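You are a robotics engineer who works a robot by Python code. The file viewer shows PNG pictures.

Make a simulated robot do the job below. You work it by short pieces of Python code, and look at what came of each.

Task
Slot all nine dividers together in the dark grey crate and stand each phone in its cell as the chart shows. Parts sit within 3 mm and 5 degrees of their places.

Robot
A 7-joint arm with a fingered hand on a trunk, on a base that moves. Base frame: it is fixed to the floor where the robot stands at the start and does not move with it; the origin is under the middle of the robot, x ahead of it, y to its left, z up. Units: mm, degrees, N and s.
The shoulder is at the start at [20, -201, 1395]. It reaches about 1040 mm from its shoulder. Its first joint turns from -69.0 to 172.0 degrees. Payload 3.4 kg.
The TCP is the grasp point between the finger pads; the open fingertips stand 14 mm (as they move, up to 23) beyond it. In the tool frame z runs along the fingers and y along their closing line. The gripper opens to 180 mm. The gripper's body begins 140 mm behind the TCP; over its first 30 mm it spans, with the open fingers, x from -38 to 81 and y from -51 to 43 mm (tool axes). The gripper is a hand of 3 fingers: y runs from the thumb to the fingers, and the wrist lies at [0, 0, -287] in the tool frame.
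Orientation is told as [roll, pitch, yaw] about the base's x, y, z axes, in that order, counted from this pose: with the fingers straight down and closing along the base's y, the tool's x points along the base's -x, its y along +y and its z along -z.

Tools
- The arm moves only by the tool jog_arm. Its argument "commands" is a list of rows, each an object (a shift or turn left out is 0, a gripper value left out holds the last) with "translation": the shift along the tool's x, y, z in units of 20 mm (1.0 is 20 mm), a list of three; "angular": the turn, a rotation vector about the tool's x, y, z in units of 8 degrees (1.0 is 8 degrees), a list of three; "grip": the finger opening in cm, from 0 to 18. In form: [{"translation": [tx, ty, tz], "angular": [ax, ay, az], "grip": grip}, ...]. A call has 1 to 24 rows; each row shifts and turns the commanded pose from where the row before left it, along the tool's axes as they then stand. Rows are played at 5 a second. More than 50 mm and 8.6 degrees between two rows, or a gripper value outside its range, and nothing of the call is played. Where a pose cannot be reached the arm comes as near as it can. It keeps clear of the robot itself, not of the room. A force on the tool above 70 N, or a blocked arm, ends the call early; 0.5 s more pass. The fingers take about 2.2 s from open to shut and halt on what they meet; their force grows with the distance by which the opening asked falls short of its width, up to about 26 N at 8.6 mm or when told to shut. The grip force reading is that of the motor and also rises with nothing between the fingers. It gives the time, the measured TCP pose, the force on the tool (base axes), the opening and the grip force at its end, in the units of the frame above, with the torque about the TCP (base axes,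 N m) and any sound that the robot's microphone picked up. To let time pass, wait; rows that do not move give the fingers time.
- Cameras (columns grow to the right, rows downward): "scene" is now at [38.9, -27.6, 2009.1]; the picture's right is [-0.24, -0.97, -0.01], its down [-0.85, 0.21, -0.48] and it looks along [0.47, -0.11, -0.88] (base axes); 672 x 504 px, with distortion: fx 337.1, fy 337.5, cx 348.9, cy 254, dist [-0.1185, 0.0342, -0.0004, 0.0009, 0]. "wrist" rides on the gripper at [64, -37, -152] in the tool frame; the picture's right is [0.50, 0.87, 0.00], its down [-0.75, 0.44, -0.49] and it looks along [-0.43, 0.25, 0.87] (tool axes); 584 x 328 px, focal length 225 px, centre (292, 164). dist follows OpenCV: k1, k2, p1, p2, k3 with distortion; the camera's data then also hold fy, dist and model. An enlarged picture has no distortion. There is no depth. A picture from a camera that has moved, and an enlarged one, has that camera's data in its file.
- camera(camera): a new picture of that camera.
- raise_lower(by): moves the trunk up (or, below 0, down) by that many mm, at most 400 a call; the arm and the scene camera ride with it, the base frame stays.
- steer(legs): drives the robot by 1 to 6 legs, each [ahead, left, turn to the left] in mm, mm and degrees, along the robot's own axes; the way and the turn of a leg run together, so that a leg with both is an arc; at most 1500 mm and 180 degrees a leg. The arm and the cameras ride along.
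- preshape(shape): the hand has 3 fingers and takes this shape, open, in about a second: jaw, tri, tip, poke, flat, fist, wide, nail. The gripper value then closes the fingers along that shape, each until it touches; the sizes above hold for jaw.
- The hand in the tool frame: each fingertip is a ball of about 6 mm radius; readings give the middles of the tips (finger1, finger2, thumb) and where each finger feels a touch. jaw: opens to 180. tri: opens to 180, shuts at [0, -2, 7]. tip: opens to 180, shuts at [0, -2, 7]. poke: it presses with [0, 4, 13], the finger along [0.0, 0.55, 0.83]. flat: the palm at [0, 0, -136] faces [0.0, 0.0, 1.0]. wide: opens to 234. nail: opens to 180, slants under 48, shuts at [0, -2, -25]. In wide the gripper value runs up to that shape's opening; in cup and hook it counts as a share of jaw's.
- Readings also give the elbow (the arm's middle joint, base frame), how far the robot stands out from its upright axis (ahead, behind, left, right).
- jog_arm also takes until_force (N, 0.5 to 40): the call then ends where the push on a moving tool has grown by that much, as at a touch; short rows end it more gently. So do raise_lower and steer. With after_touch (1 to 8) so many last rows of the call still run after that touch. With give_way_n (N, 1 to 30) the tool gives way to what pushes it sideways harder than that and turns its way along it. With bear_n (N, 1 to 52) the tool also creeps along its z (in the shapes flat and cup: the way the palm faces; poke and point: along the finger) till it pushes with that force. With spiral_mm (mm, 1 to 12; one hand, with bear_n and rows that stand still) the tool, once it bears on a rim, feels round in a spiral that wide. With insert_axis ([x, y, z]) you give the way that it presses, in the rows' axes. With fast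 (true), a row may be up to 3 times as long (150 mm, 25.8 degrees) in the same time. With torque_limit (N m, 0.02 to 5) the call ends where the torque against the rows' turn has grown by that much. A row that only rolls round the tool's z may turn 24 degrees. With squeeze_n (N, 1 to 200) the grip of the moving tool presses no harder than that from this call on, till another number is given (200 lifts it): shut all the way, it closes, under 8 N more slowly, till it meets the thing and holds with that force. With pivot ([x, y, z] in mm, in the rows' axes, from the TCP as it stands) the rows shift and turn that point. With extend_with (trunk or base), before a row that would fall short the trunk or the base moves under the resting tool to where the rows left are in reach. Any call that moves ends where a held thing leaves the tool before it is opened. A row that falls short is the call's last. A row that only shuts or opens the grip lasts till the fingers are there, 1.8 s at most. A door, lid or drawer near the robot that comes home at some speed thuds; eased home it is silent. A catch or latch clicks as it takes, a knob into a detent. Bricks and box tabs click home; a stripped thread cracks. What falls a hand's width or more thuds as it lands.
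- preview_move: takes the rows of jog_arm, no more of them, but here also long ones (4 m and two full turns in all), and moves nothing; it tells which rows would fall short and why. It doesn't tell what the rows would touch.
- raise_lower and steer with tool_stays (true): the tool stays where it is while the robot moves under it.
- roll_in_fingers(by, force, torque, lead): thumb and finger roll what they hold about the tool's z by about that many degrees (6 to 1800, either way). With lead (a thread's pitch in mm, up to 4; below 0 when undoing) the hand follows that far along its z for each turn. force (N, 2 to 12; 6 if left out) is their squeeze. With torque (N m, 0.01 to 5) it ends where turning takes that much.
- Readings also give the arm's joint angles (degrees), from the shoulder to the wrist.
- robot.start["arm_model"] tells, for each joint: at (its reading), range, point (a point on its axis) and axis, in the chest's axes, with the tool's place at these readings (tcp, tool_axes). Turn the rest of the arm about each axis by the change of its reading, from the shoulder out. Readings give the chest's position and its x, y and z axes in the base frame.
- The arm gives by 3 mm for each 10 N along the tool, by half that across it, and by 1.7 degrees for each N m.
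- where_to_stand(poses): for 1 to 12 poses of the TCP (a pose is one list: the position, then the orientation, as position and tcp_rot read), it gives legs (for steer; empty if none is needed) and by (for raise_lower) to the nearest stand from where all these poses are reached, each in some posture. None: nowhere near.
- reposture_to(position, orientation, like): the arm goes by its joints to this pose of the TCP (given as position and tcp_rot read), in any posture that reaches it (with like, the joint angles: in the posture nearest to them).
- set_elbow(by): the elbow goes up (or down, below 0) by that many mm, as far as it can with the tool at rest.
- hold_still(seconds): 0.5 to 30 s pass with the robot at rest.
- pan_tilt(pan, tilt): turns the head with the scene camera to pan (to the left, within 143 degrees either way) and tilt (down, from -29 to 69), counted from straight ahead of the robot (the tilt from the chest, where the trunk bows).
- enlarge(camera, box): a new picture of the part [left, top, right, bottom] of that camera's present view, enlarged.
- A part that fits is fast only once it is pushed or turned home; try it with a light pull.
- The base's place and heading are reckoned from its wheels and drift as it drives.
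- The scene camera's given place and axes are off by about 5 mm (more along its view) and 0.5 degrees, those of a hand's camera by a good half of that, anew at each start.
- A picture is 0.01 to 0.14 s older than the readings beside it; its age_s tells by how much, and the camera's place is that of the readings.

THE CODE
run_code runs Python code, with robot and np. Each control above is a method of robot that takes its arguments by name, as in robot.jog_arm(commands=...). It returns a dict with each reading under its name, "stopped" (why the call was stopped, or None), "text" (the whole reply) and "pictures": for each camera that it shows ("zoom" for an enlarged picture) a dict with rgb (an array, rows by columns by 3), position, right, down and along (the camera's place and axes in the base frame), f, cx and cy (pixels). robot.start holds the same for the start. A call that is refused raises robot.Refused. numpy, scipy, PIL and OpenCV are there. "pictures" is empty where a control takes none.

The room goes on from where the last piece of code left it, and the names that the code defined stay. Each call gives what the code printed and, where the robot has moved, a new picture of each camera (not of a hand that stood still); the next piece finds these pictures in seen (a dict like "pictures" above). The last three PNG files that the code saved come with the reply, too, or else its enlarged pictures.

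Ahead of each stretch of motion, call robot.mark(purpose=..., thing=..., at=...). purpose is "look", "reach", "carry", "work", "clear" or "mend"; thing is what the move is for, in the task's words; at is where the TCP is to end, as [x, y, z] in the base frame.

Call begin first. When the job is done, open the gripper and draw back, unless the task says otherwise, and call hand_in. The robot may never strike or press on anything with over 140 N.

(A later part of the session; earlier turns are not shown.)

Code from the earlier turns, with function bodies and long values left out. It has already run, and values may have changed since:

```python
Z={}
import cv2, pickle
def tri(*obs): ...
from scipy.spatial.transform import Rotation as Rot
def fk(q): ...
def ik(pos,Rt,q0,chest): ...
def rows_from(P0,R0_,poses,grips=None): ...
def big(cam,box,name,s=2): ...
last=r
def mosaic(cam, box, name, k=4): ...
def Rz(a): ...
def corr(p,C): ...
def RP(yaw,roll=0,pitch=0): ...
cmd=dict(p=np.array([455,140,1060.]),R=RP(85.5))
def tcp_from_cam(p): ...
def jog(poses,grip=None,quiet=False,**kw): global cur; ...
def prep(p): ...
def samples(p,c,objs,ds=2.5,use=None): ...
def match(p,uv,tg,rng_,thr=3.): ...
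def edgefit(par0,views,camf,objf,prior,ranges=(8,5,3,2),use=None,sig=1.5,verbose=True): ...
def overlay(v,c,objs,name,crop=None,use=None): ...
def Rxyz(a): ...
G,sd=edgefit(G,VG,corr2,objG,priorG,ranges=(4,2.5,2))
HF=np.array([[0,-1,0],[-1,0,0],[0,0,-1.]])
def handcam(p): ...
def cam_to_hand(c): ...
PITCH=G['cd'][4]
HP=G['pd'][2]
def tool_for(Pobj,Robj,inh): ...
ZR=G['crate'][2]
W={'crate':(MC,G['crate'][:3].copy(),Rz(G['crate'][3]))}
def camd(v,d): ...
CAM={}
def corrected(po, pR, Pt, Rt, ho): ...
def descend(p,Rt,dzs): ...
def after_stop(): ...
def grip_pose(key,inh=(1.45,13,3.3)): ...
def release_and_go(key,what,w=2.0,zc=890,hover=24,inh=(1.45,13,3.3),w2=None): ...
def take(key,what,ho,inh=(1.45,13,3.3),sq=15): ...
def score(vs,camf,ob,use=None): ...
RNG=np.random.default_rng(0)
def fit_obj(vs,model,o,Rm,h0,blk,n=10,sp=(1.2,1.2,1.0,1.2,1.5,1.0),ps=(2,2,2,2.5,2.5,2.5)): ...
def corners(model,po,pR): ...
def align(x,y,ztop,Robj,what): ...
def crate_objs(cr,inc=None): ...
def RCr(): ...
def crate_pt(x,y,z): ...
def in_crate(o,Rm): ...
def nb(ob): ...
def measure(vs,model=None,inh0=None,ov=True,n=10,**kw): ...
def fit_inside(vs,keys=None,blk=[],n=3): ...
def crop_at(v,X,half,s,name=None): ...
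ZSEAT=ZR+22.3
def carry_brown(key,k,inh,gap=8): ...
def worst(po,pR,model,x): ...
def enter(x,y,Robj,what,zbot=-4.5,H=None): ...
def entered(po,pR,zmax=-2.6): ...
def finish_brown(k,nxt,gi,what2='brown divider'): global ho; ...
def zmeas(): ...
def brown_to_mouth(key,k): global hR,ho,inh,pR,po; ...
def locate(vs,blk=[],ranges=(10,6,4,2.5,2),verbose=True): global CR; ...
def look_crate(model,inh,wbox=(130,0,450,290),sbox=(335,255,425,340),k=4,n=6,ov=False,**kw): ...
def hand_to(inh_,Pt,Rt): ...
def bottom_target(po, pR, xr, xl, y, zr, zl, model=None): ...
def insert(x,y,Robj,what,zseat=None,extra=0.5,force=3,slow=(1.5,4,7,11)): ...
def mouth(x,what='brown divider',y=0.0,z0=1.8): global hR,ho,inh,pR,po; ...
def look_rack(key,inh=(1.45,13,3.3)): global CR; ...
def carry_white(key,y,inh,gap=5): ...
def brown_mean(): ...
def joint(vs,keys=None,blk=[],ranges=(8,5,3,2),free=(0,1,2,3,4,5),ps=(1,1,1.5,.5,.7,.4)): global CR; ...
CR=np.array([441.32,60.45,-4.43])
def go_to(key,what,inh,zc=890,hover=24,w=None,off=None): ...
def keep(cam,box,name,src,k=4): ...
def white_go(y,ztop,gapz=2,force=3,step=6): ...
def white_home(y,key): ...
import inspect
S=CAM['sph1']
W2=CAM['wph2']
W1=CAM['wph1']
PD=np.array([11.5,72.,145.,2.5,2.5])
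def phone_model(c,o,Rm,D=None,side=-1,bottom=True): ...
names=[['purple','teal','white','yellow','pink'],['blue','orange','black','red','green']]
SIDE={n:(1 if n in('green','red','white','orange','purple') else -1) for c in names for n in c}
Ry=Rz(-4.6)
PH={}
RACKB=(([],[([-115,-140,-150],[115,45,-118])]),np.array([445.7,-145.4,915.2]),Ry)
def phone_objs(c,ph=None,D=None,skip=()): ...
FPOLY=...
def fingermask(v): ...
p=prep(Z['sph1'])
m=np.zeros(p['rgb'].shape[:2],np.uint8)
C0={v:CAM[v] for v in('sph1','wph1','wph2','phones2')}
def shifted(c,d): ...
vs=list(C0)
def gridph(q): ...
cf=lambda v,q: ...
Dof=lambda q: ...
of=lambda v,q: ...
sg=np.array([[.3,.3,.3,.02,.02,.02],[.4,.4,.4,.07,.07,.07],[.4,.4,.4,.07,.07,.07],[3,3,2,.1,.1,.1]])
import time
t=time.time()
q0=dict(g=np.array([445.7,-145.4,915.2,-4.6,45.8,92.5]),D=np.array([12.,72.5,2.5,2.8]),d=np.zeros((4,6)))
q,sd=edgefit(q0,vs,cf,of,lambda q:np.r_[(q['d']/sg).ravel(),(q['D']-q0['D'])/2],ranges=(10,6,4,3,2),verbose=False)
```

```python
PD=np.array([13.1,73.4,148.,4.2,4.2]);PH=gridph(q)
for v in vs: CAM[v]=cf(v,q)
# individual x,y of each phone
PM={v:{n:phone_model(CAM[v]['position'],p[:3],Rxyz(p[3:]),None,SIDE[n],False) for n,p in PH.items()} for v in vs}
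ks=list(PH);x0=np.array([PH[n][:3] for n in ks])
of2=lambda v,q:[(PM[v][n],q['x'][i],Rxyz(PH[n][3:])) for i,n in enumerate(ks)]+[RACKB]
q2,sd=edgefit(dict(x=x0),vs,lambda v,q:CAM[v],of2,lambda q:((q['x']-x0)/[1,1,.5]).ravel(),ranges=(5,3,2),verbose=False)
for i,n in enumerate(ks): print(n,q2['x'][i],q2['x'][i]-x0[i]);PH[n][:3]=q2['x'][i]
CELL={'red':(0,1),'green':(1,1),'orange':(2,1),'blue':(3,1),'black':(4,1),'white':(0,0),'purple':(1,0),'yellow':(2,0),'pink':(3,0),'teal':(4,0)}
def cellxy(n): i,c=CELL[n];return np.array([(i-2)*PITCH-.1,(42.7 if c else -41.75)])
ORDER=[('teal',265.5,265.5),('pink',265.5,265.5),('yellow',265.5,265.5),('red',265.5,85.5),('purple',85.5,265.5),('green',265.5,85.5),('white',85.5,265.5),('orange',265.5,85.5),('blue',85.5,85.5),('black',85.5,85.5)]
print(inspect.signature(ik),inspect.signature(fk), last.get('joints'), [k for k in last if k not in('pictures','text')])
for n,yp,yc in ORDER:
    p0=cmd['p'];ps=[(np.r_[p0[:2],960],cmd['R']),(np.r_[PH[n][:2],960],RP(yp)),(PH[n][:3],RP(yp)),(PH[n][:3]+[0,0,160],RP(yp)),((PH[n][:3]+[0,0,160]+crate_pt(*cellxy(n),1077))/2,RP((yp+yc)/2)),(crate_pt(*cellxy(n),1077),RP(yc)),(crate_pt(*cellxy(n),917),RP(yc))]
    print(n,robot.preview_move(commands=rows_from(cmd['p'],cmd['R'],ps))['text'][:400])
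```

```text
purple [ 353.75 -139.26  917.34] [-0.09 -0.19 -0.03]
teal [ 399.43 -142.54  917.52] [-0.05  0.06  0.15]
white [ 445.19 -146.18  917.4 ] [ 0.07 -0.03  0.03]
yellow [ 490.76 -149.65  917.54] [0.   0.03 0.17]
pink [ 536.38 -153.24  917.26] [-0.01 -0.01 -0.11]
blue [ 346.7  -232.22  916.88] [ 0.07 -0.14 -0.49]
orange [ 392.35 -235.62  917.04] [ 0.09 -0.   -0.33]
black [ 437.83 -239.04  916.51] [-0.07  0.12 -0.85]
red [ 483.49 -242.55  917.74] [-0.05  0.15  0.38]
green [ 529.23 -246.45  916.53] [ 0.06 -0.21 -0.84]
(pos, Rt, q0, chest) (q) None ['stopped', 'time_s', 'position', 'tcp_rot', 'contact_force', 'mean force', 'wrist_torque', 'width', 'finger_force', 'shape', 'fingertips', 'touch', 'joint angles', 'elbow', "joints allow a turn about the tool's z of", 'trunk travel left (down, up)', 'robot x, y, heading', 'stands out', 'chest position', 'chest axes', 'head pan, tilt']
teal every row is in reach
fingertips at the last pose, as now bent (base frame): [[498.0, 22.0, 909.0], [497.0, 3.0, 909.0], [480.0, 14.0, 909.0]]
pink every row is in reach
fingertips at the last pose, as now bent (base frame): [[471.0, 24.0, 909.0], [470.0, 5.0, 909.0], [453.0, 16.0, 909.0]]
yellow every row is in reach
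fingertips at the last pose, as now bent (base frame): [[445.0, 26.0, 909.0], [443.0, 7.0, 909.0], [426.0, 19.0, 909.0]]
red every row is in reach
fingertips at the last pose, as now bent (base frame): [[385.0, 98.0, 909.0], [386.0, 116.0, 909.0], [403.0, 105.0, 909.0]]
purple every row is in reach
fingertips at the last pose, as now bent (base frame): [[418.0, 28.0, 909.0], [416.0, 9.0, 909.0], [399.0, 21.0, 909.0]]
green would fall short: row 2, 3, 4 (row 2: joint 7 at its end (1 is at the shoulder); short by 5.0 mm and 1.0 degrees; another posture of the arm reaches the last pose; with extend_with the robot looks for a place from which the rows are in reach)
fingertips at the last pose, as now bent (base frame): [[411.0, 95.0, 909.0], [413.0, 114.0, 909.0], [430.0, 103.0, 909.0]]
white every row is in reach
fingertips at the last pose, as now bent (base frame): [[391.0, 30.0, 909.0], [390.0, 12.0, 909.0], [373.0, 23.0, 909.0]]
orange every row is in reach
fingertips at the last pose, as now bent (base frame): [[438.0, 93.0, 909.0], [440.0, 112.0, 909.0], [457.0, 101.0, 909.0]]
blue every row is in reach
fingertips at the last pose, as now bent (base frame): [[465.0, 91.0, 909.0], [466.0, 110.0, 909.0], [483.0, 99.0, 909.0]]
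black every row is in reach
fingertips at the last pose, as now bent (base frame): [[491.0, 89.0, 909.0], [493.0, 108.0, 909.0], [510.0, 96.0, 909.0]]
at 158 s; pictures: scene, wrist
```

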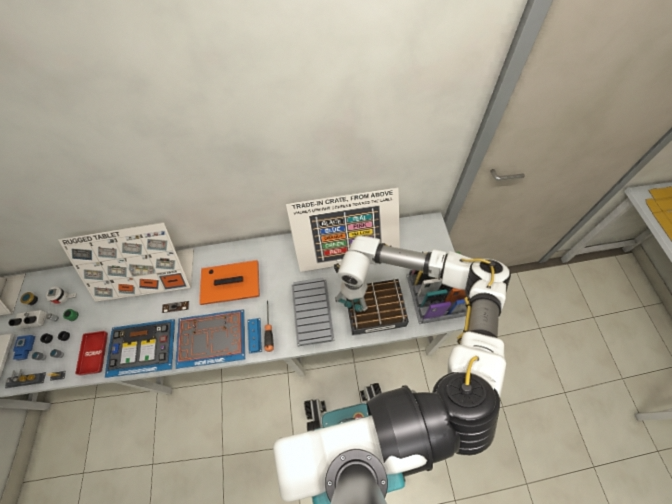

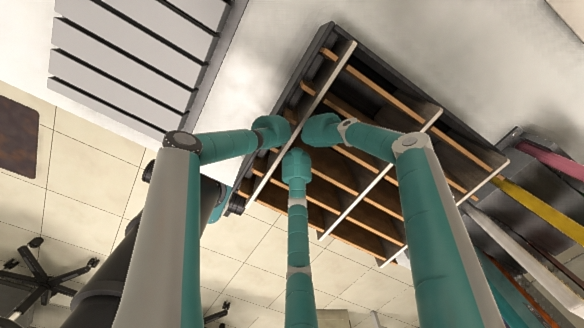

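```python
ORDER=[('blue',85.5,85.5),('black',85.5,85.5),('orange',85.5,265.5),('white',265.5,85.5),('green',85.5,265.5),('purple',265.5,85.5),('yellow',85.5,85.5),('pink',85.5,85.5),('teal',85.5,85.5),('red',85.5,265.5)]
qj=np.array(last['joint angles']);ch=np.array(last['chest position'])
def sim(wps,qj,p,R):
    for P_,R_ in wps:
        n=max(1,int(max(np.linalg.norm(P_-p)/30,np.degrees(np.linalg.norm(Rot.from_matrix(R.T@R_).as_rotvec()))/15)))
        a=Rot.from_matrix(R.T@R_).as_rotvec()
        for k in range(1,n+1): qj,e,el=ik(p+(P_-p)*k/n,R@Rot.from_rotvec(a*k/n).as_matrix(),qj,ch)
        p,R=P_,R_
    return qj,e,el,p,R
p,R=cmd['p'],cmd['R']
for n,yp,yc in ORDER:
    qj,e,el,p,R=sim([(PH[n][:3],RP(yp))],qj,p,R);print(n,'pick',qj.round(),round(e,1),el.round())
    qj,e,el,p,R=sim([(PH[n][:3]+[0,0,160],RP(yp))],qj,p,R);print('     up',qj.round(),round(e,1),el.round())
    qj,e,el,p,R=sim([((p+crate_pt(*cellxy(n),1077))/2,RP((yp+yc)/2)),(crate_pt(*cellxy(n),1077),RP(yc)),(crate_pt(*cellxy(n),917),RP(yc))],qj,p,R);print('     place',qj.round(),round(e,1),el.round())
```

```text
blue pick [ 50.  90. -80.  99. -95.  60.  15.] 0.0 [  50. -321. 1382.]
     up [ 59.  98. -68. 107. -88.  80.  14.] 0.0 [   6. -321. 1422.]
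     place [  58.   46.  -75.   98. -112.   84.   55.] 0.0 [ 273. -193. 1252.]
black pick [ 49.  78. -70.  84. -96.  69.  10.] 0.0 [ 113. -307. 1334.]
     up [ 60.  84. -62.  92. -93.  88.  11.] 0.0 [  90. -316. 1377.]
     place [  58.   44.  -73.   93. -113.   85.   51.] 0.0 [ 281. -182. 1246.]
orange pick [ 45.  84. -70.  92. -95.  65.  13.] 0.0 [  80. -316. 1356.]
     up [ 55.  91. -61. 100. -90.  84.  13.] 0.0 [  48. -322. 1399.]
     place [  54.   47.  -71.  103. -115.   87. -123.] 0.0 [ 257. -199. 1238.]
white pick [  47.   72.  -65.   93. -103.   74. -156.] 0.0 [ 138. -295. 1309.]
     up [  59.   77.  -58.  100.  -96.   92. -154.] 0.0 [ 126. -306. 1354.]
     place [  48.   62.  -69.  113. -114.   82.   53.] 0.0 [ 182. -264. 1268.]
green pick [  51.   64.  -61.   65. -102.   77.    3.] 0.0 [ 183. -271. 1288.]
     up [  63.   69.  -57.   73. -101.   95.    5.] 0.0 [ 175. -287. 1341.]
     place [  52.   49.  -71.  108. -116.   87. -120.] 0.0 [ 247. -207. 1236.]
purple pick [  42.   84.  -69.  108. -103.   67. -149.] 0.0 [  80. -316. 1351.]
     up [  53.   91.  -58.  116.  -92.   85. -150.] 0.0 [  49. -322. 1399.]
     place [  48.   60.  -67.  109. -113.   83.   50.] 0.0 [ 192. -256. 1261.]
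yellow pick [  48.   66.  -61.   85. -105.   78.   20.] 0.0 [ 167. -277. 1287.]
     up [ 60.  71. -56.  92. -99.  95.  22.] 0.0 [ 164. -291. 1336.]
     place [  49.   58.  -65.  104. -113.   84.   47.] 0.0 [ 205. -247. 1255.]
pink pick [  51.   60.  -60.   75. -107.   80.   16.] 0.0 [ 201. -256. 1272.]
     up [  63.   64.  -56.   82. -103.   97.   18.] 0.0 [ 202. -271. 1326.]
     place [  50.   55.  -65.   99. -113.   84.   44.] 0.0 [ 217. -237. 1251.]
teal pick [  41.   78.  -63.  101. -103.   71.   28.] 0.0 [ 106. -307. 1325.]
     up [ 52.  84. -54. 109. -94.  89.  28.] 0.0 [  88. -316. 1371.]
     place [  50.   53.  -63.   94. -113.   85.   41.] 0.0 [ 230. -225. 1245.]
red pick [  44.   70.  -57.   76. -101.   76.    7.] 0.0 [ 142. -291. 1299.]
     up [ 56.  76. -52.  83. -98.  94.   9.] 0.0 [ 132. -303. 1347.]
     place [  48.   50.  -67.  112. -118.   89. -118.] 0.0 [ 231. -212. 1224.]
at 158 s; pictures: none, as the robot has not moved
```

```python
GPH=np.array([4.0,0,0.3]);PIN={};HPH=148.;ZFL=ZSEAT-HP
def flow(wps,vmax=40,vc=20,acc=15,astep=8.2,blend=18,v0=12,v1=6):
    """corner-rounded path from cmd with a speed profile (mm a row); a waypoint may carry its own corner speed"""
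    Ps=[cmd['p']]+[np.array(w[0],float) for w in wps];Rs=[cmd['R']]+[w[1] for w in wps];dense=[];rv=[];lim=[]
    for i in range(len(Ps)-1):
        a=Rot.from_matrix(Rs[i].T@Rs[i+1]).as_rotvec()
        L=max(np.linalg.norm(Ps[i+1]-Ps[i]),np.degrees(np.linalg.norm(a))*vmax/astep);n=max(1,int(np.ceil(L)))
        for k in range(n):
            dense.append(Ps[i]+(Ps[i+1]-Ps[i])*k/n);rv.append(Rs[i]@Rot.from_rotvec(a*k/n).as_matrix())
            lim.append(vmax if k or not i else (wps[i-1][2] if len(wps[i-1])>2 else vc))
    dense.append(Ps[-1]);rv.append(Rs[-1]);dense=np.array(dense);N=len(dense);lim=np.array(lim+[v1],float);lim[0]=v0
    sm=np.array([dense[i-min(blend,i,N-1-i):i+min(blend,i,N-1-i)+1].mean(0) for i in range(N)])
    for i in range(1,N): lim[i]=min(lim[i],np.sqrt(lim[i-1]**2+2*acc))
    for i in range(N-2,-1,-1): lim[i]=min(lim[i],np.sqrt(lim[i+1]**2+2*acc))
    T=np.r_[0,np.cumsum(2/(lim[1:]+lim[:-1]))];n=int(np.ceil(T[-1]))
    idx=np.round(np.interp(np.arange(1,n+1)*T[-1]/n,T,np.arange(N))).astype(int)
    return [(sm[i],rv[i]) for i in idx]
def ph_view(cam,box,name,k,teal=False):
    (mosaic(cam,box,name,k) if cam=='wrist' else big(cam,box,name))
    p=prep(Z[name]);tm=p['_m'].copy()
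    if cam=='wrist':
        fingermask(name)
        if not teal: p['_m']=np.maximum(p['_m'],tm)
    elif teal: Z[name]['usemask']=False
def static_objs(v,cr,mods):
    co=crate_objs(cr);o=np.array([cr[0],cr[1],ZR]);Rc=Rz(cr[2])
    return co+[(mods[v][n],o+Rc@p[:3],Rc@Rxyz(p[3:])) for n,p in PIN.items()]+[(mods[v][n],p[:3],Rxyz(p[3:])) for n,p in PH.items()]+[RACKB]
def ph_models(vs):
    o=np.r_[CR[:2],ZR];Rc=RCr();mods={}
    for v in vs:
        c=camd(v,np.zeros(6))['position']
        mods[v]={n:phone_model(c,o+Rc@p[:3],Rc@Rxyz(p[3:]),None,-1,False) for n,p in PIN.items()}
        mods[v].update({n:phone_model(c,p[:3],Rxyz(p[3:]),None,SIDE[n],False) for n,p in PH.items()})
    return mods
def locate2(vs,blk=[],crate=True,ranges=(10,6,4,2.5,2),good=.7):
    global CR
    cr0=CR.copy();mods=ph_models(vs);best=None;_c={}
    def of(v,q):
        key=(v,q['cr'].tobytes())
        if key not in _c:
            if len(_c)>6:_c.clear()
            _c[key]=static_objs(v,q['cr'],mods)+blk
        return _c[key]
    sg=np.array([[1,1,1,.1,.1,.1] if Z[v]['cam']=='wrist' else [.7,.7,.7,.03,.03,.03] for v in vs]);sc_=np.array([1,1,.3] if crate else [.02,.02,.005])
    cf=lambda v,q:camd(v,q['d'][vs.index(v)])
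    for trial in range(3):
        p0=dict(cr=cr0,d=np.zeros((len(vs),6)))
        for i,v in enumerate(vs):
            if Z[v]['cam']=='wrist' and trial: p0['d'][i,:3]=(Z[v]['tcp'][0]-tcp_from_cam(Z[v])[0])*(1 if trial==1 else .5)+[0,.6,.6]
        p,sd=edgefit(p0,vs,cf,of,lambda q:np.r_[(q['cr']-cr0)/sc_,(q['d']/sg).ravel()],ranges=ranges if trial<2 else (14,)+tuple(ranges),verbose=False)
        sc=score(vs,lambda v:cf(v,p),of(vs[0],p)) if len(vs)==1 else (lambda L:(sum(a[0] for a in L),[a[1][0] for a in L]))([score([v],lambda v:cf(v,p),of(v,p)) for v in vs])
        if best is None or sc[0]>best[0][0]:best=(sc,p)
        if trial==0 and sc[1][0][0]>good:break
    p=best[1]
    if crate: CR=p['cr']
    for i,v in enumerate(vs):CAM[v]=camd(v,p['d'][i])
    print('crate',CR,'moved',CR-cr0,'fit',best[0][1],'cam shifts',p['d'].round(2).tolist());return mods
def ph_grip(n,yaw):
    Rh=Rz(PH[n][5]+(0 if yaw<180 else 180));return PH[n][:3]-Rh@GPH,Rh@HF.T
def ph_go(n,yaw,hover=24,w=3.4,zc=950,first=12):
    g,Rg=ph_grip(n,yaw);g=g-[.6,.3,.8];p0,R0c=cmd['p'].copy(),cmd['R']
    robot.mark(purpose='reach',thing=n+' phone',at=g.round(1).tolist())
    ps=flow([(p0+[0,0,first],R0c,20),(np.r_[p0[:2],zc],R0c,26),(np.r_[g[:2],zc+6],Rg,18),(g+[0,0,hover],Rg)],blend=14,v0=6)
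    gr=[w if p[2]>p0[2]+20 or i>4 else None for i,(p,_) in enumerate(ps)]
    t=robot.preview_move(commands=rows_from(cmd['p'],cmd['R'],ps[:24]))['text'].split('\n')[0];print(len(ps),t)
    if 'every row' in t: return jog(ps,grip=gr)
def ph_look_rack(n,yaw,ov=True):
    ph_view('wrist',[120,0,500,300],'wa',3,teal=(n=='teal'));mods=locate2(['wa'],crate=False)
    ho,hR=cam_to_hand(CAM['wa']);g,Rg=ph_grip(n,yaw)
    print('hand-cmd',ho-cmd['p'],'to go',g-ho,'rot',Rot.from_matrix(Rg@(hR@HF.T).T).as_rotvec(degrees=True))
    if ov: overlay('wa',CAM['wa'],static_objs('wa',CR,mods),'ov0')
    return ho,hR
r=ph_go('blue',85.5)
ho,hR=ph_look_rack('blue',85.5)
```

```text
17 every row is in reach
{'time_s': 162.3, 'position': [340.5, -234.2, 941.3], 'tcp_rot': [0.0, -0.1, 85.4], 'contact_force': [0.9, 0.7, -0.5], 'wrist_torque': [0.05, -0.01, 0.0], 'width': 32.5, 'finger_force': 0.0, 'fingertips': [[19.5, 10.7, 8.4], [-19.5, 10.9, 7.2], [-0.1, -22.7, 7.6]], 'stopped': None}
  >> ["joints allow a turn about the tool's z of: [150.0, -180.0]"]
  cmd [ 342.11 -232.21  939.78] [ 0.    0.   85.56]  camTCP [ 340.22 -234.52  940.26] [-0.02 -0.24 85.44]
crate [441.5   60.44  -4.48] moved [0. 0. 0.] fit [(0.73, 1474)] cam shifts [[0.88, 3.41, 0.57, 0.05, 0.05, -0.06]]
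hand-cmd [-1.09  1.26  1.13] to go [  1.69  -0.96 -24.33] rot [-0.29 -0.01  0.19]
at 162 s; pictures: scene, wrist, wa.png, ov0.png
```

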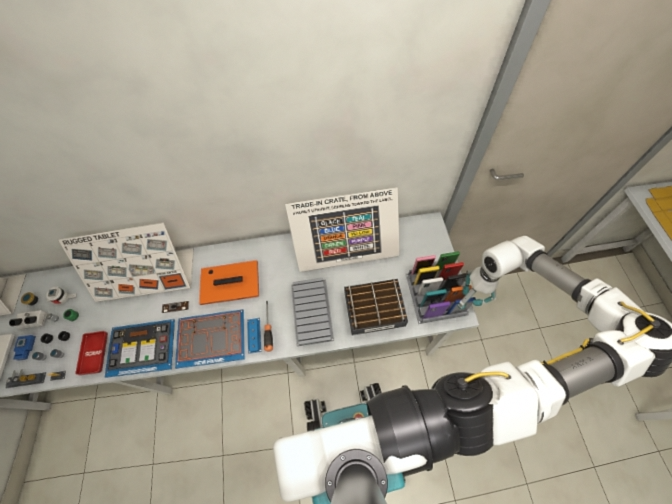

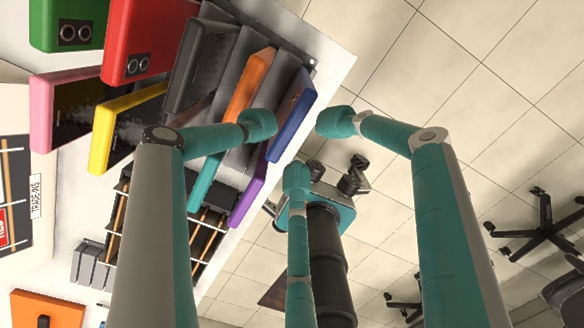

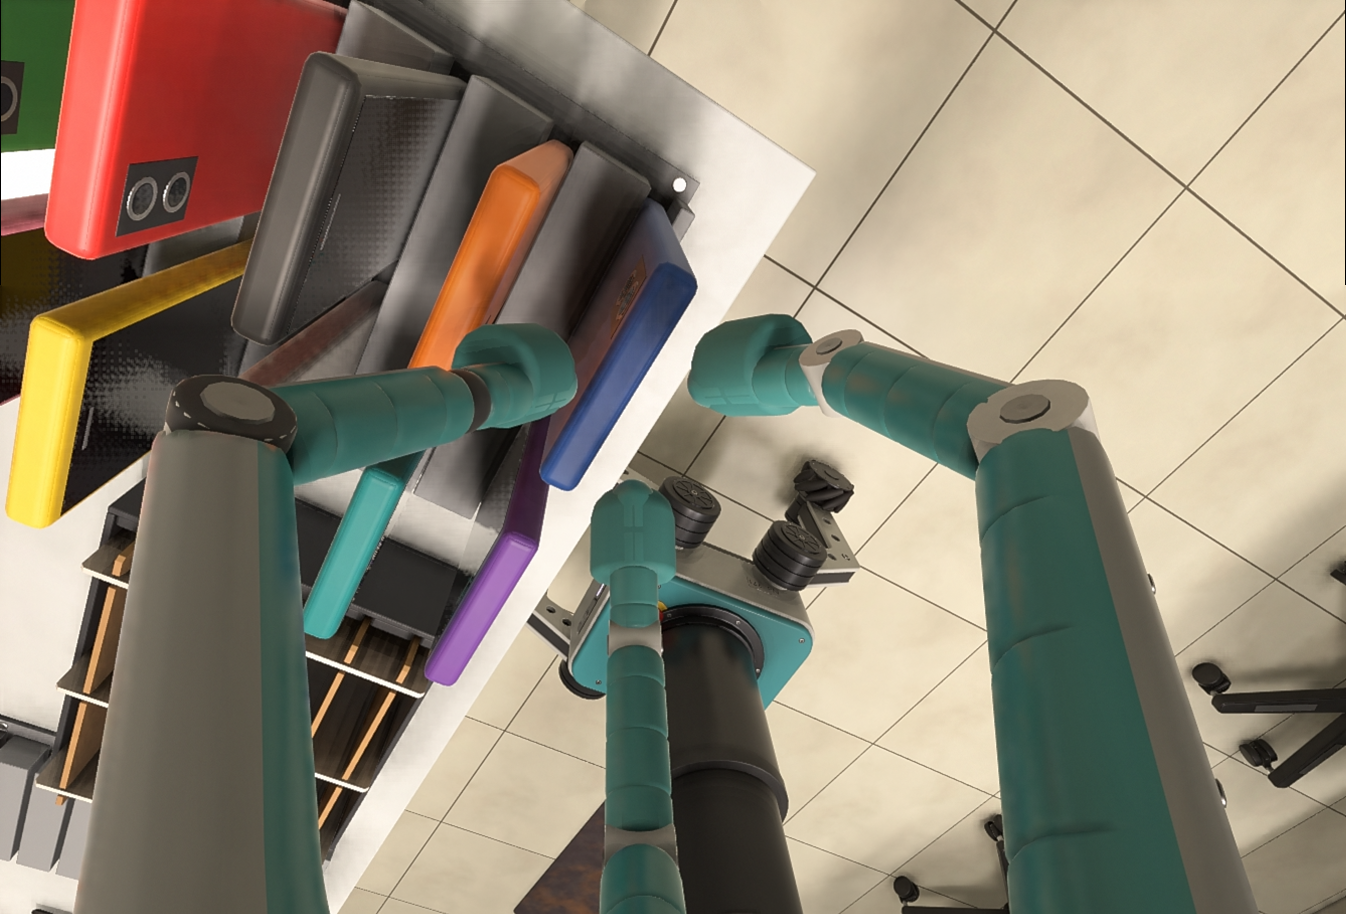

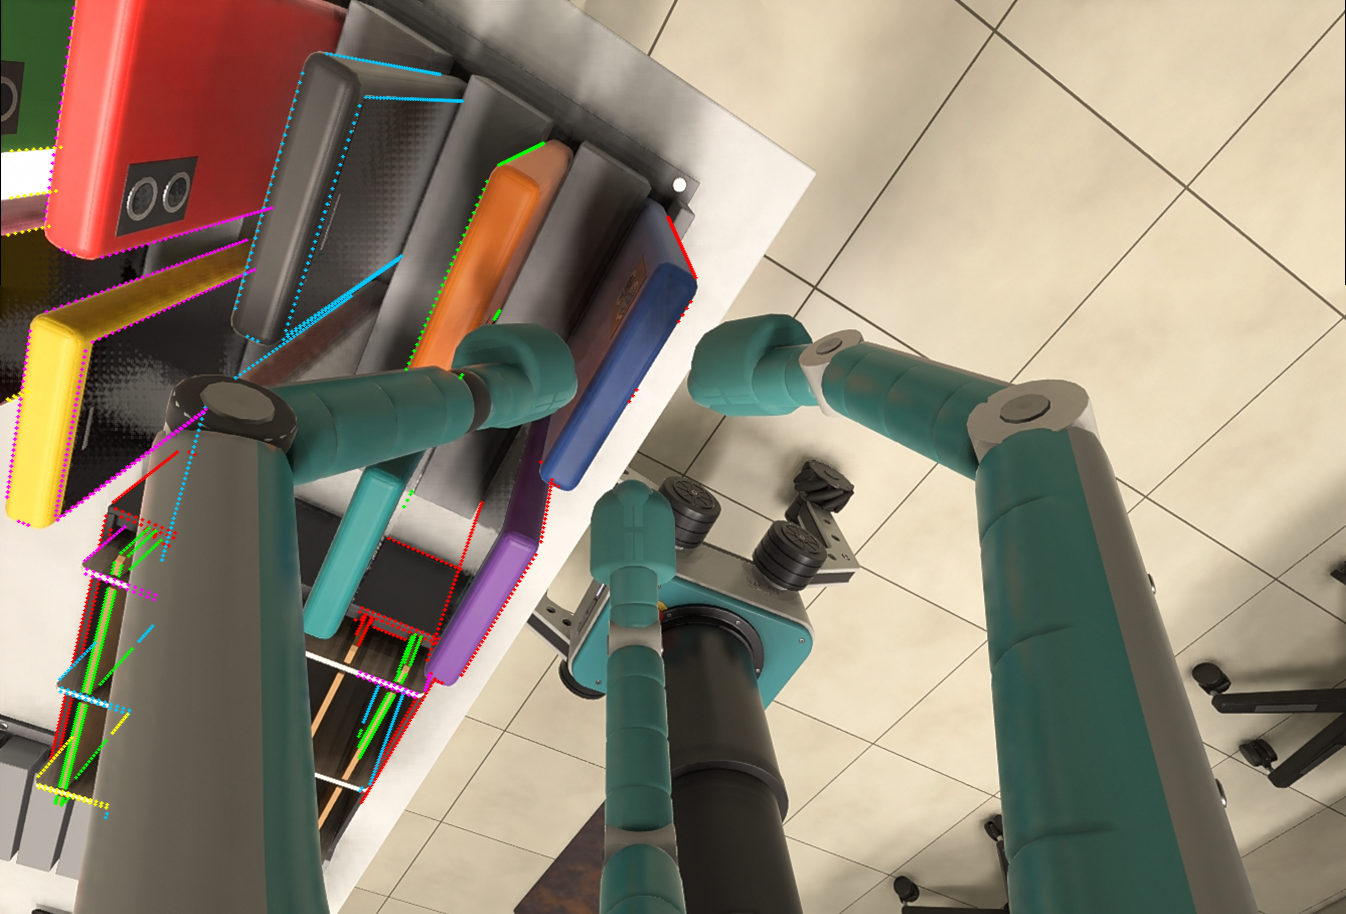

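```python
big('scene',(335,255,425,340),'sgrid')
W_rack=W['rack']
joint(['sgrid'],free=(0,1),ranges=(5,3,2))
overlay('sgrid',CAM['sgrid'],crate_objs(CR),'ov1')
def ph_take(n,yaw,ho,hR,sq=15):
    g,Rg=ph_grip(n,yaw);p=cmd['p']+(g-ho);Rt=Rg@(hR@HF.T).T@cmd['R']
    robot.mark(purpose='reach',thing=n+' phone',at=p.round(1).tolist())
    d=cmd['p'][2]-p[2]
    r=jog([(p+[0,0,d*k],Rt) for k in(.7,.35,0)],until_force=3)
    if r['stopped']: after_stop();return False
    r=jog([(p,Rt)],grip=0.0,squeeze_n=sq)
    return r['finger_force']>sq*.6
ok=ph_take('blue',85.5,ho,hR);print(ok)
ph_view('wrist',[120,0,500,300],'wa',3)
```

```text
fit [(0.8, 2579)] crate [440.59  60.84  -4.47] [-0.91  0.39  0.01] [[0.11, -0.05, -0.19, 0.02, 0.02, -0.0]]
   c5 [66.84  0.76 22.32  0.05 -0.01 -0.01]
   c4 [40.02  0.73 22.24  0.05  0.13  0.01]
   c3 [13.16  0.82 22.26  0.04  0.78 -0.01]
   c2 [-13.55   0.71  22.15   0.02  -0.4   -0.03]
   c1 [-40.28   0.71  22.16  -0.02  -0.05  -0.01]
   c0 [-67.2    0.64  22.19   0.     0.28   0.13]
   wM [-0.06  0.53 21.99  0.02 -0.06 89.92]
   wR [  0.01 -83.97  22.2    0.     0.    90.  ]
   wL [ 0.09 85.   22.48 -0.01  0.02 90.  ]
{'time_s': 163.9, 'position': [343.8, -234.6, 914.0], 'tcp_rot': [0.2, 0.1, 85.4], 'contact_force': [0.3, -0.2, -0.2], 'wrist_torque': [0.0, -0.02, 0.01], 'width': 32.5, 'finger_force': 0.1, 'fingertips': [[19.5, 10.7, 8.4], [-19.5, 10.9, 7.2], [-0.1, -22.7, 7.6]], 'stopped': None}
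  >> ["joints allow a turn about the tool's z of: [150.0, -180.0]"]
  cmd [ 343.8  -233.17  915.45] [-0.04  0.29 85.75]  camTCP [ 342.91 -234.29  916.06] [ 0.19  0.15 85.39]
{'time_s': 165.2, 'position': [343.8, -234.5, 913.8], 'tcp_rot': [0.2, 0.1, 85.5], 'contact_force': [-0.4, 0.1, 0.5], 'wrist_torque': [-0.01, 0.0, 0.02], 'width': 13.8, 'finger_force': 7.6, 'fingertips': [[11.2, 6.5, 7.1], [-6.0, 4.6, 7.7], [0.8, -18.5, 7.8]], 'stopped': None}
  >> ['mean force: [0.0, -0.13, 0.09]', 'touch: [-, [-6.4, -2.2, 8.3], [-0.5, -14.5, 8.6]]', "joints allow a turn about the tool's z of: [150.0, -180.0]"]
  cmd [ 343.8  -233.17  915.45] [-0.04  0.29 85.75]  camTCP [ 342.89 -234.2   915.86] [ 0.2   0.15 85.4 ]
False
at 165 s; pictures: scene, wrist, sgrid.png, ov1.png, wa.png
```

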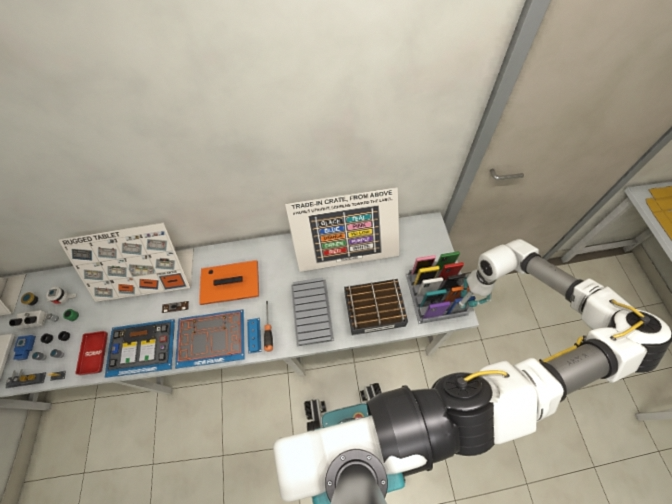

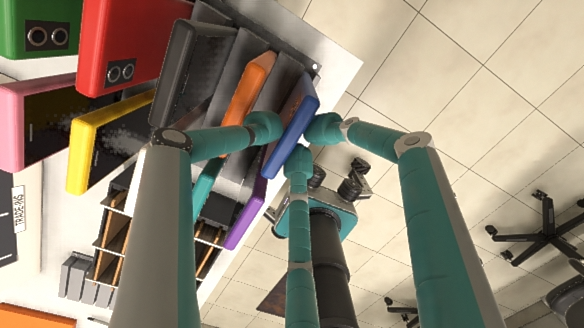

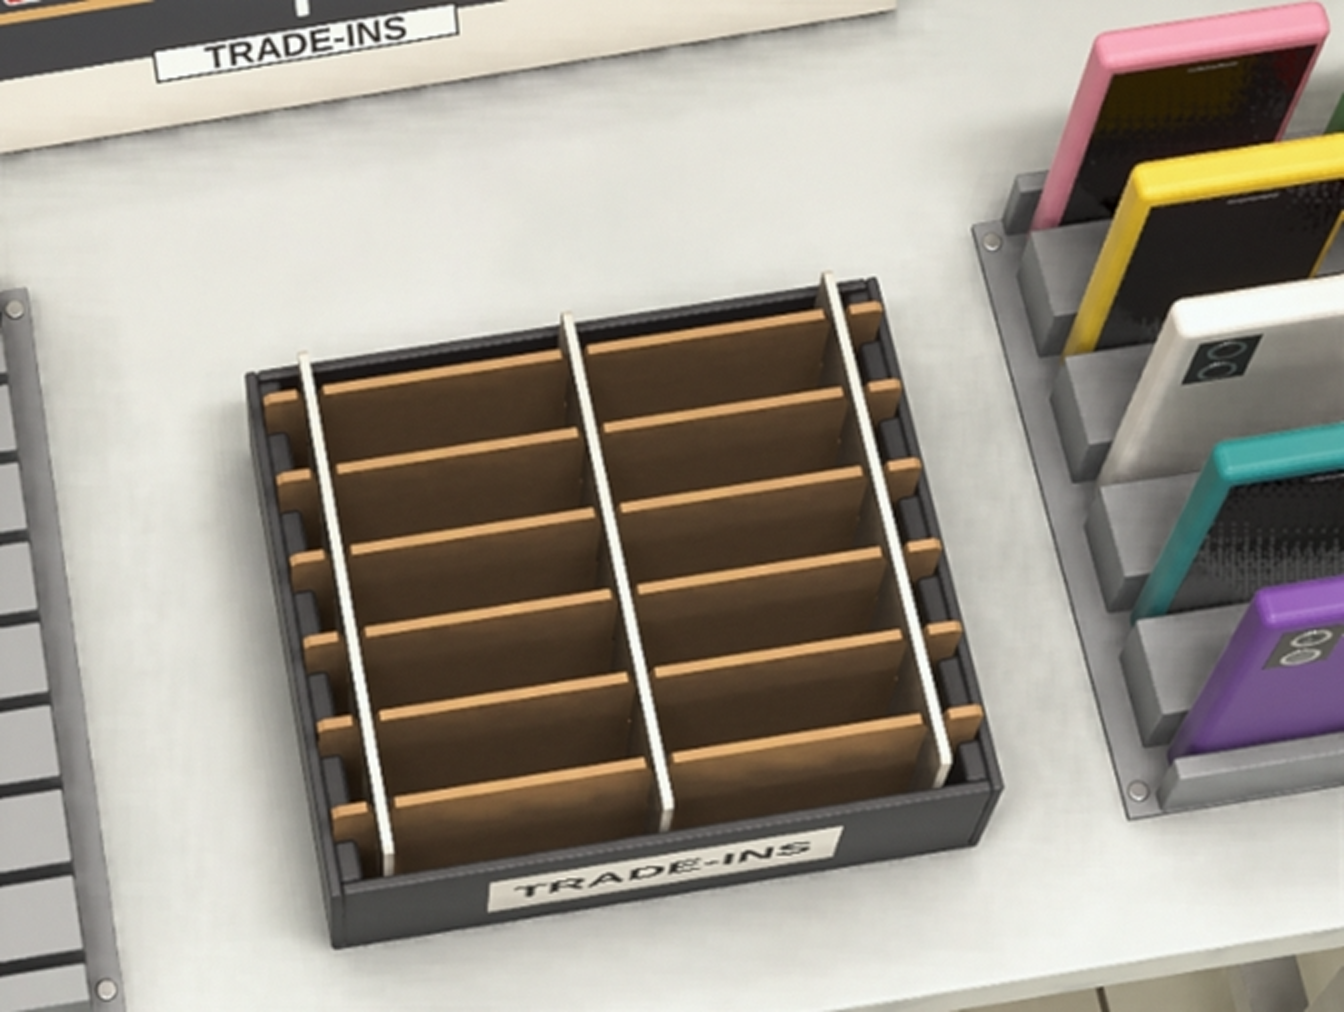

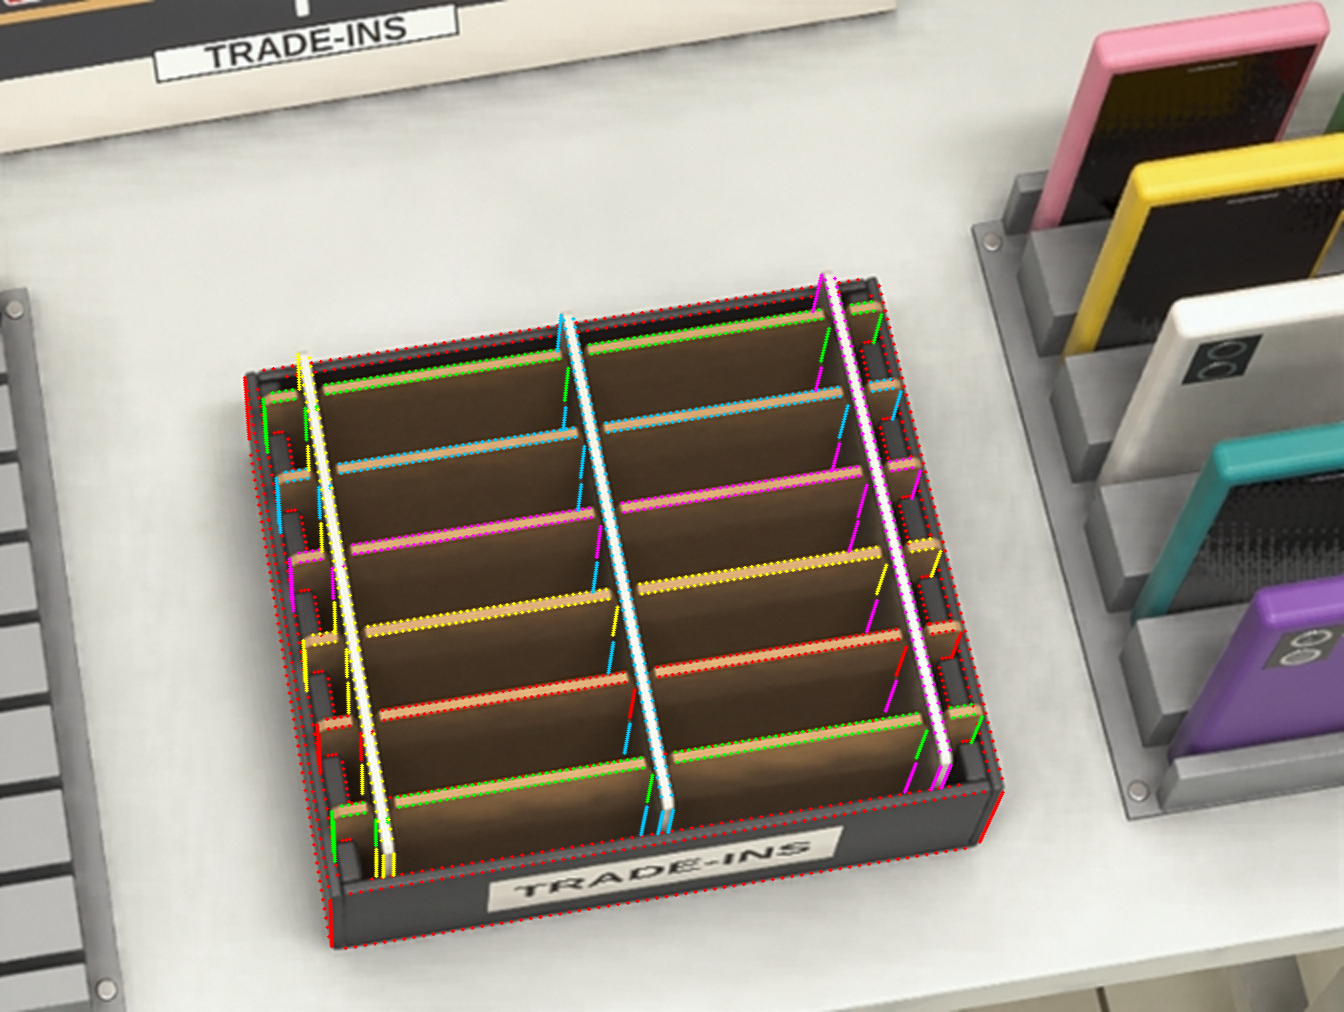

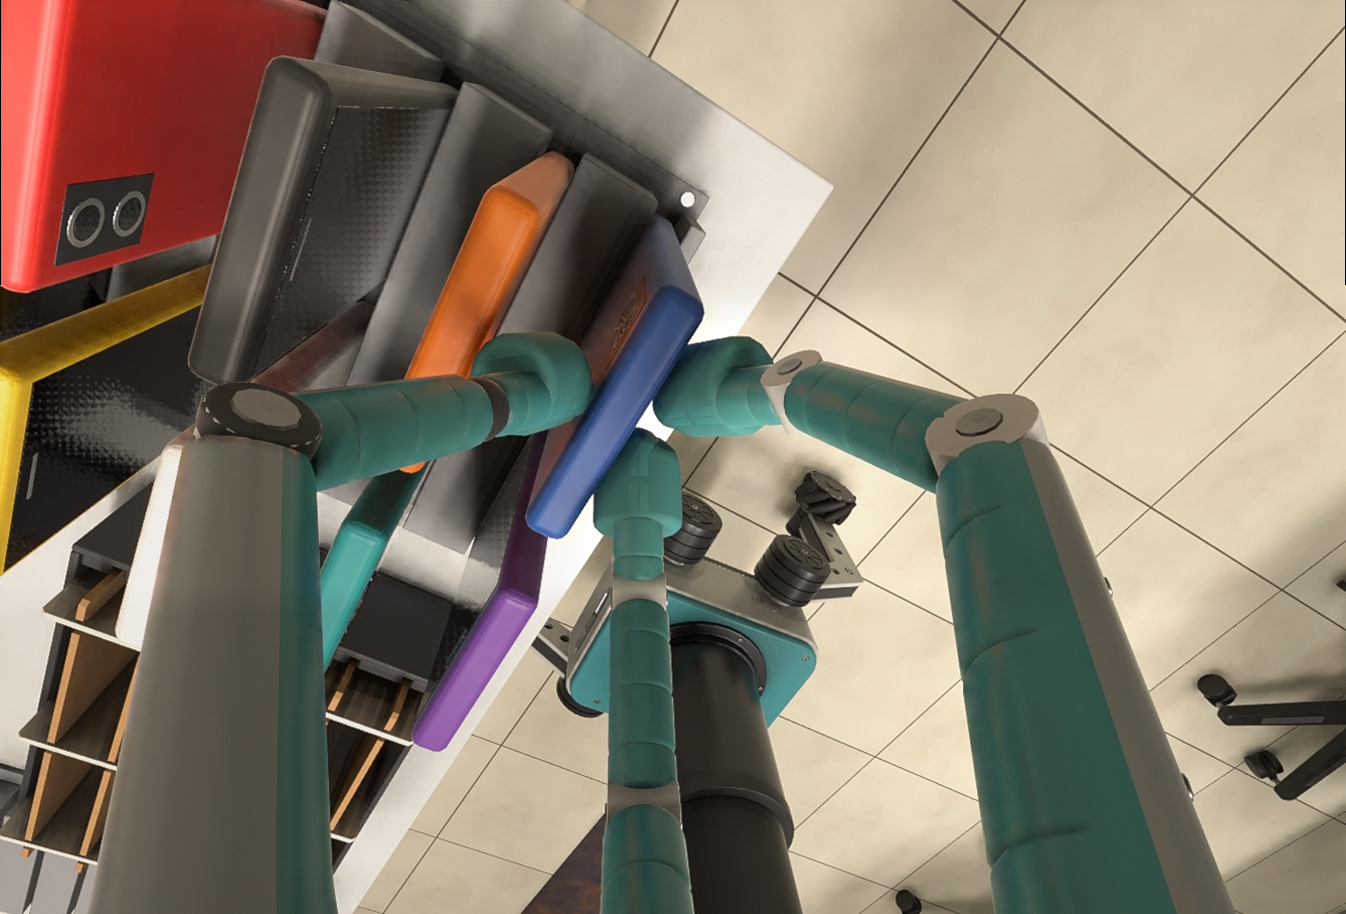

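```python
r=robot.camera(camera='wrist');print(r['text'][:1500])
def fit_phone(vs,side,o,Rm,h0,blk,n=6,sp=(1,1,.7,.7,.7,1),ps=(3,3,2,2.5,2.5,3),D=None,bottom=True):
    h0=np.array(h0,float);out=[]
    for i in range(n):
        x=h0+(RNG.normal(size=6)*sp if i else 0)
        try:
            for rg in ((12,8,5) if i%2==0 else (7,5),(3,2)):
                M={v:phone_model(CAM[v]['position'],o+Rm@x[:3],Rm@Rxyz(x[3:]),D,side,bottom) for v in vs}
                of=lambda v,q:[(M[v],o+Rm@q['h'][:3],Rm@Rxyz(q['h'][3:]))]+blk
                p,sd=edgefit(dict(h=x),vs,lambda v,q:CAM[v],of,lambda q:(q['h']-h0)/ps,ranges=rg,verbose=False);x=p['h']
        except Exception as e: print(e);continue
        L=[score([v],lambda v:CAM[v],of(v,p)) for v in vs];out.append((sum(a[0] for a in L),[a[1][0] for a in L],x,sd['h'],M))
    out.sort(key=lambda t:-t[0])
    for t in out[:3]:print('    ',round(t[0]),t[1],t[2])
    print('     sd',out[0][3]);return out[0][2],out[0][4]
pb=PH.pop('blue')
ph_view('wrist',[190,40,400,220],'wa2',5,teal=True);Z['wa2']['usemask']=True
p=prep(Z['wa2']);hsv=cv2.cvtColor(p['rgb'],cv2.COLOR_RGB2HSV);tm=((hsv[...,0]>76)&(hsv[...,0]<92)&(hsv[...,1]>70)).astype(np.uint8);p['_m']=cv2.dilate(cv2.morphologyEx(tm,cv2.MORPH_OPEN,np.ones((3,3))),np.ones((9,9))).astype(p['_m'].dtype)
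mods=locate2(['wa'],crate=False);CAM['wa2']={**Z['wa2'],**{a:CAM['wa'][a] for a in('position','right','down','along')}}
ph_view('scene',[420,265,500,325],'sa',2);locate2(['sa'],crate=False)
o,Rm=cam_to_hand(CAM['wa']);print('hand',o,'phone was in hand at',Rm.T@(pb[:3]-o))
blk=nb(static_objs('wa',CR,mods))
h,M=fit_phone(['wa2','sa'],-1,o,Rm,np.r_[Rm.T@(pb[:3]-o),0,0,0],blk,bottom=False)
print(o+Rm@h[:3],pb)
overlay('wa2',CAM['wa2'],[(M['wa2'],o+Rm@h[:3],Rm@Rxyz(h[3:]))]+blk,'ov0');overlay('sa',CAM['sa'],[(M['sa'],o+Rm@h[:3],Rm@Rxyz(h[3:]))]+blk,'ov1')
```

```text
taken
crate [440.59  60.84  -4.47] moved [0. 0. 0.] fit [(0.77, 1485)] cam shifts [[1.57, 2.05, -0.53, 0.01, 0.07, 0.15]]
crate [440.59  60.84  -4.47] moved [0. 0. 0.] fit [(0.6, 685)] cam shifts [[-0.41, 0.03, 0.26, 0.01, -0.01, -0.0]]
hand [ 344.11 -232.23  915.38] phone was in hand at [2.57 0.2  1.51]
     77 [(0.91, 84), (0.46, 158)] [ 6.7  -0.12  1.83  0.47  1.91 -0.04]
     66 [(0.77, 80), (0.48, 158)] [ 6.13  0.35  2.43 -0.2   1.05 -0.06]
     63 [(0.78, 80), (0.46, 158)] [ 6.45  0.14  2.42  0.32  1.74 -0.21]
     sd [0.06 0.09 0.2  0.17 0.19 0.1 ]
[ 350.8  -232.86  917.18] [ 346.7  -232.22  916.88    0.      0.     -4.44]
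at 165 s; pictures: sa.png, ov0.png, ov1.png
```

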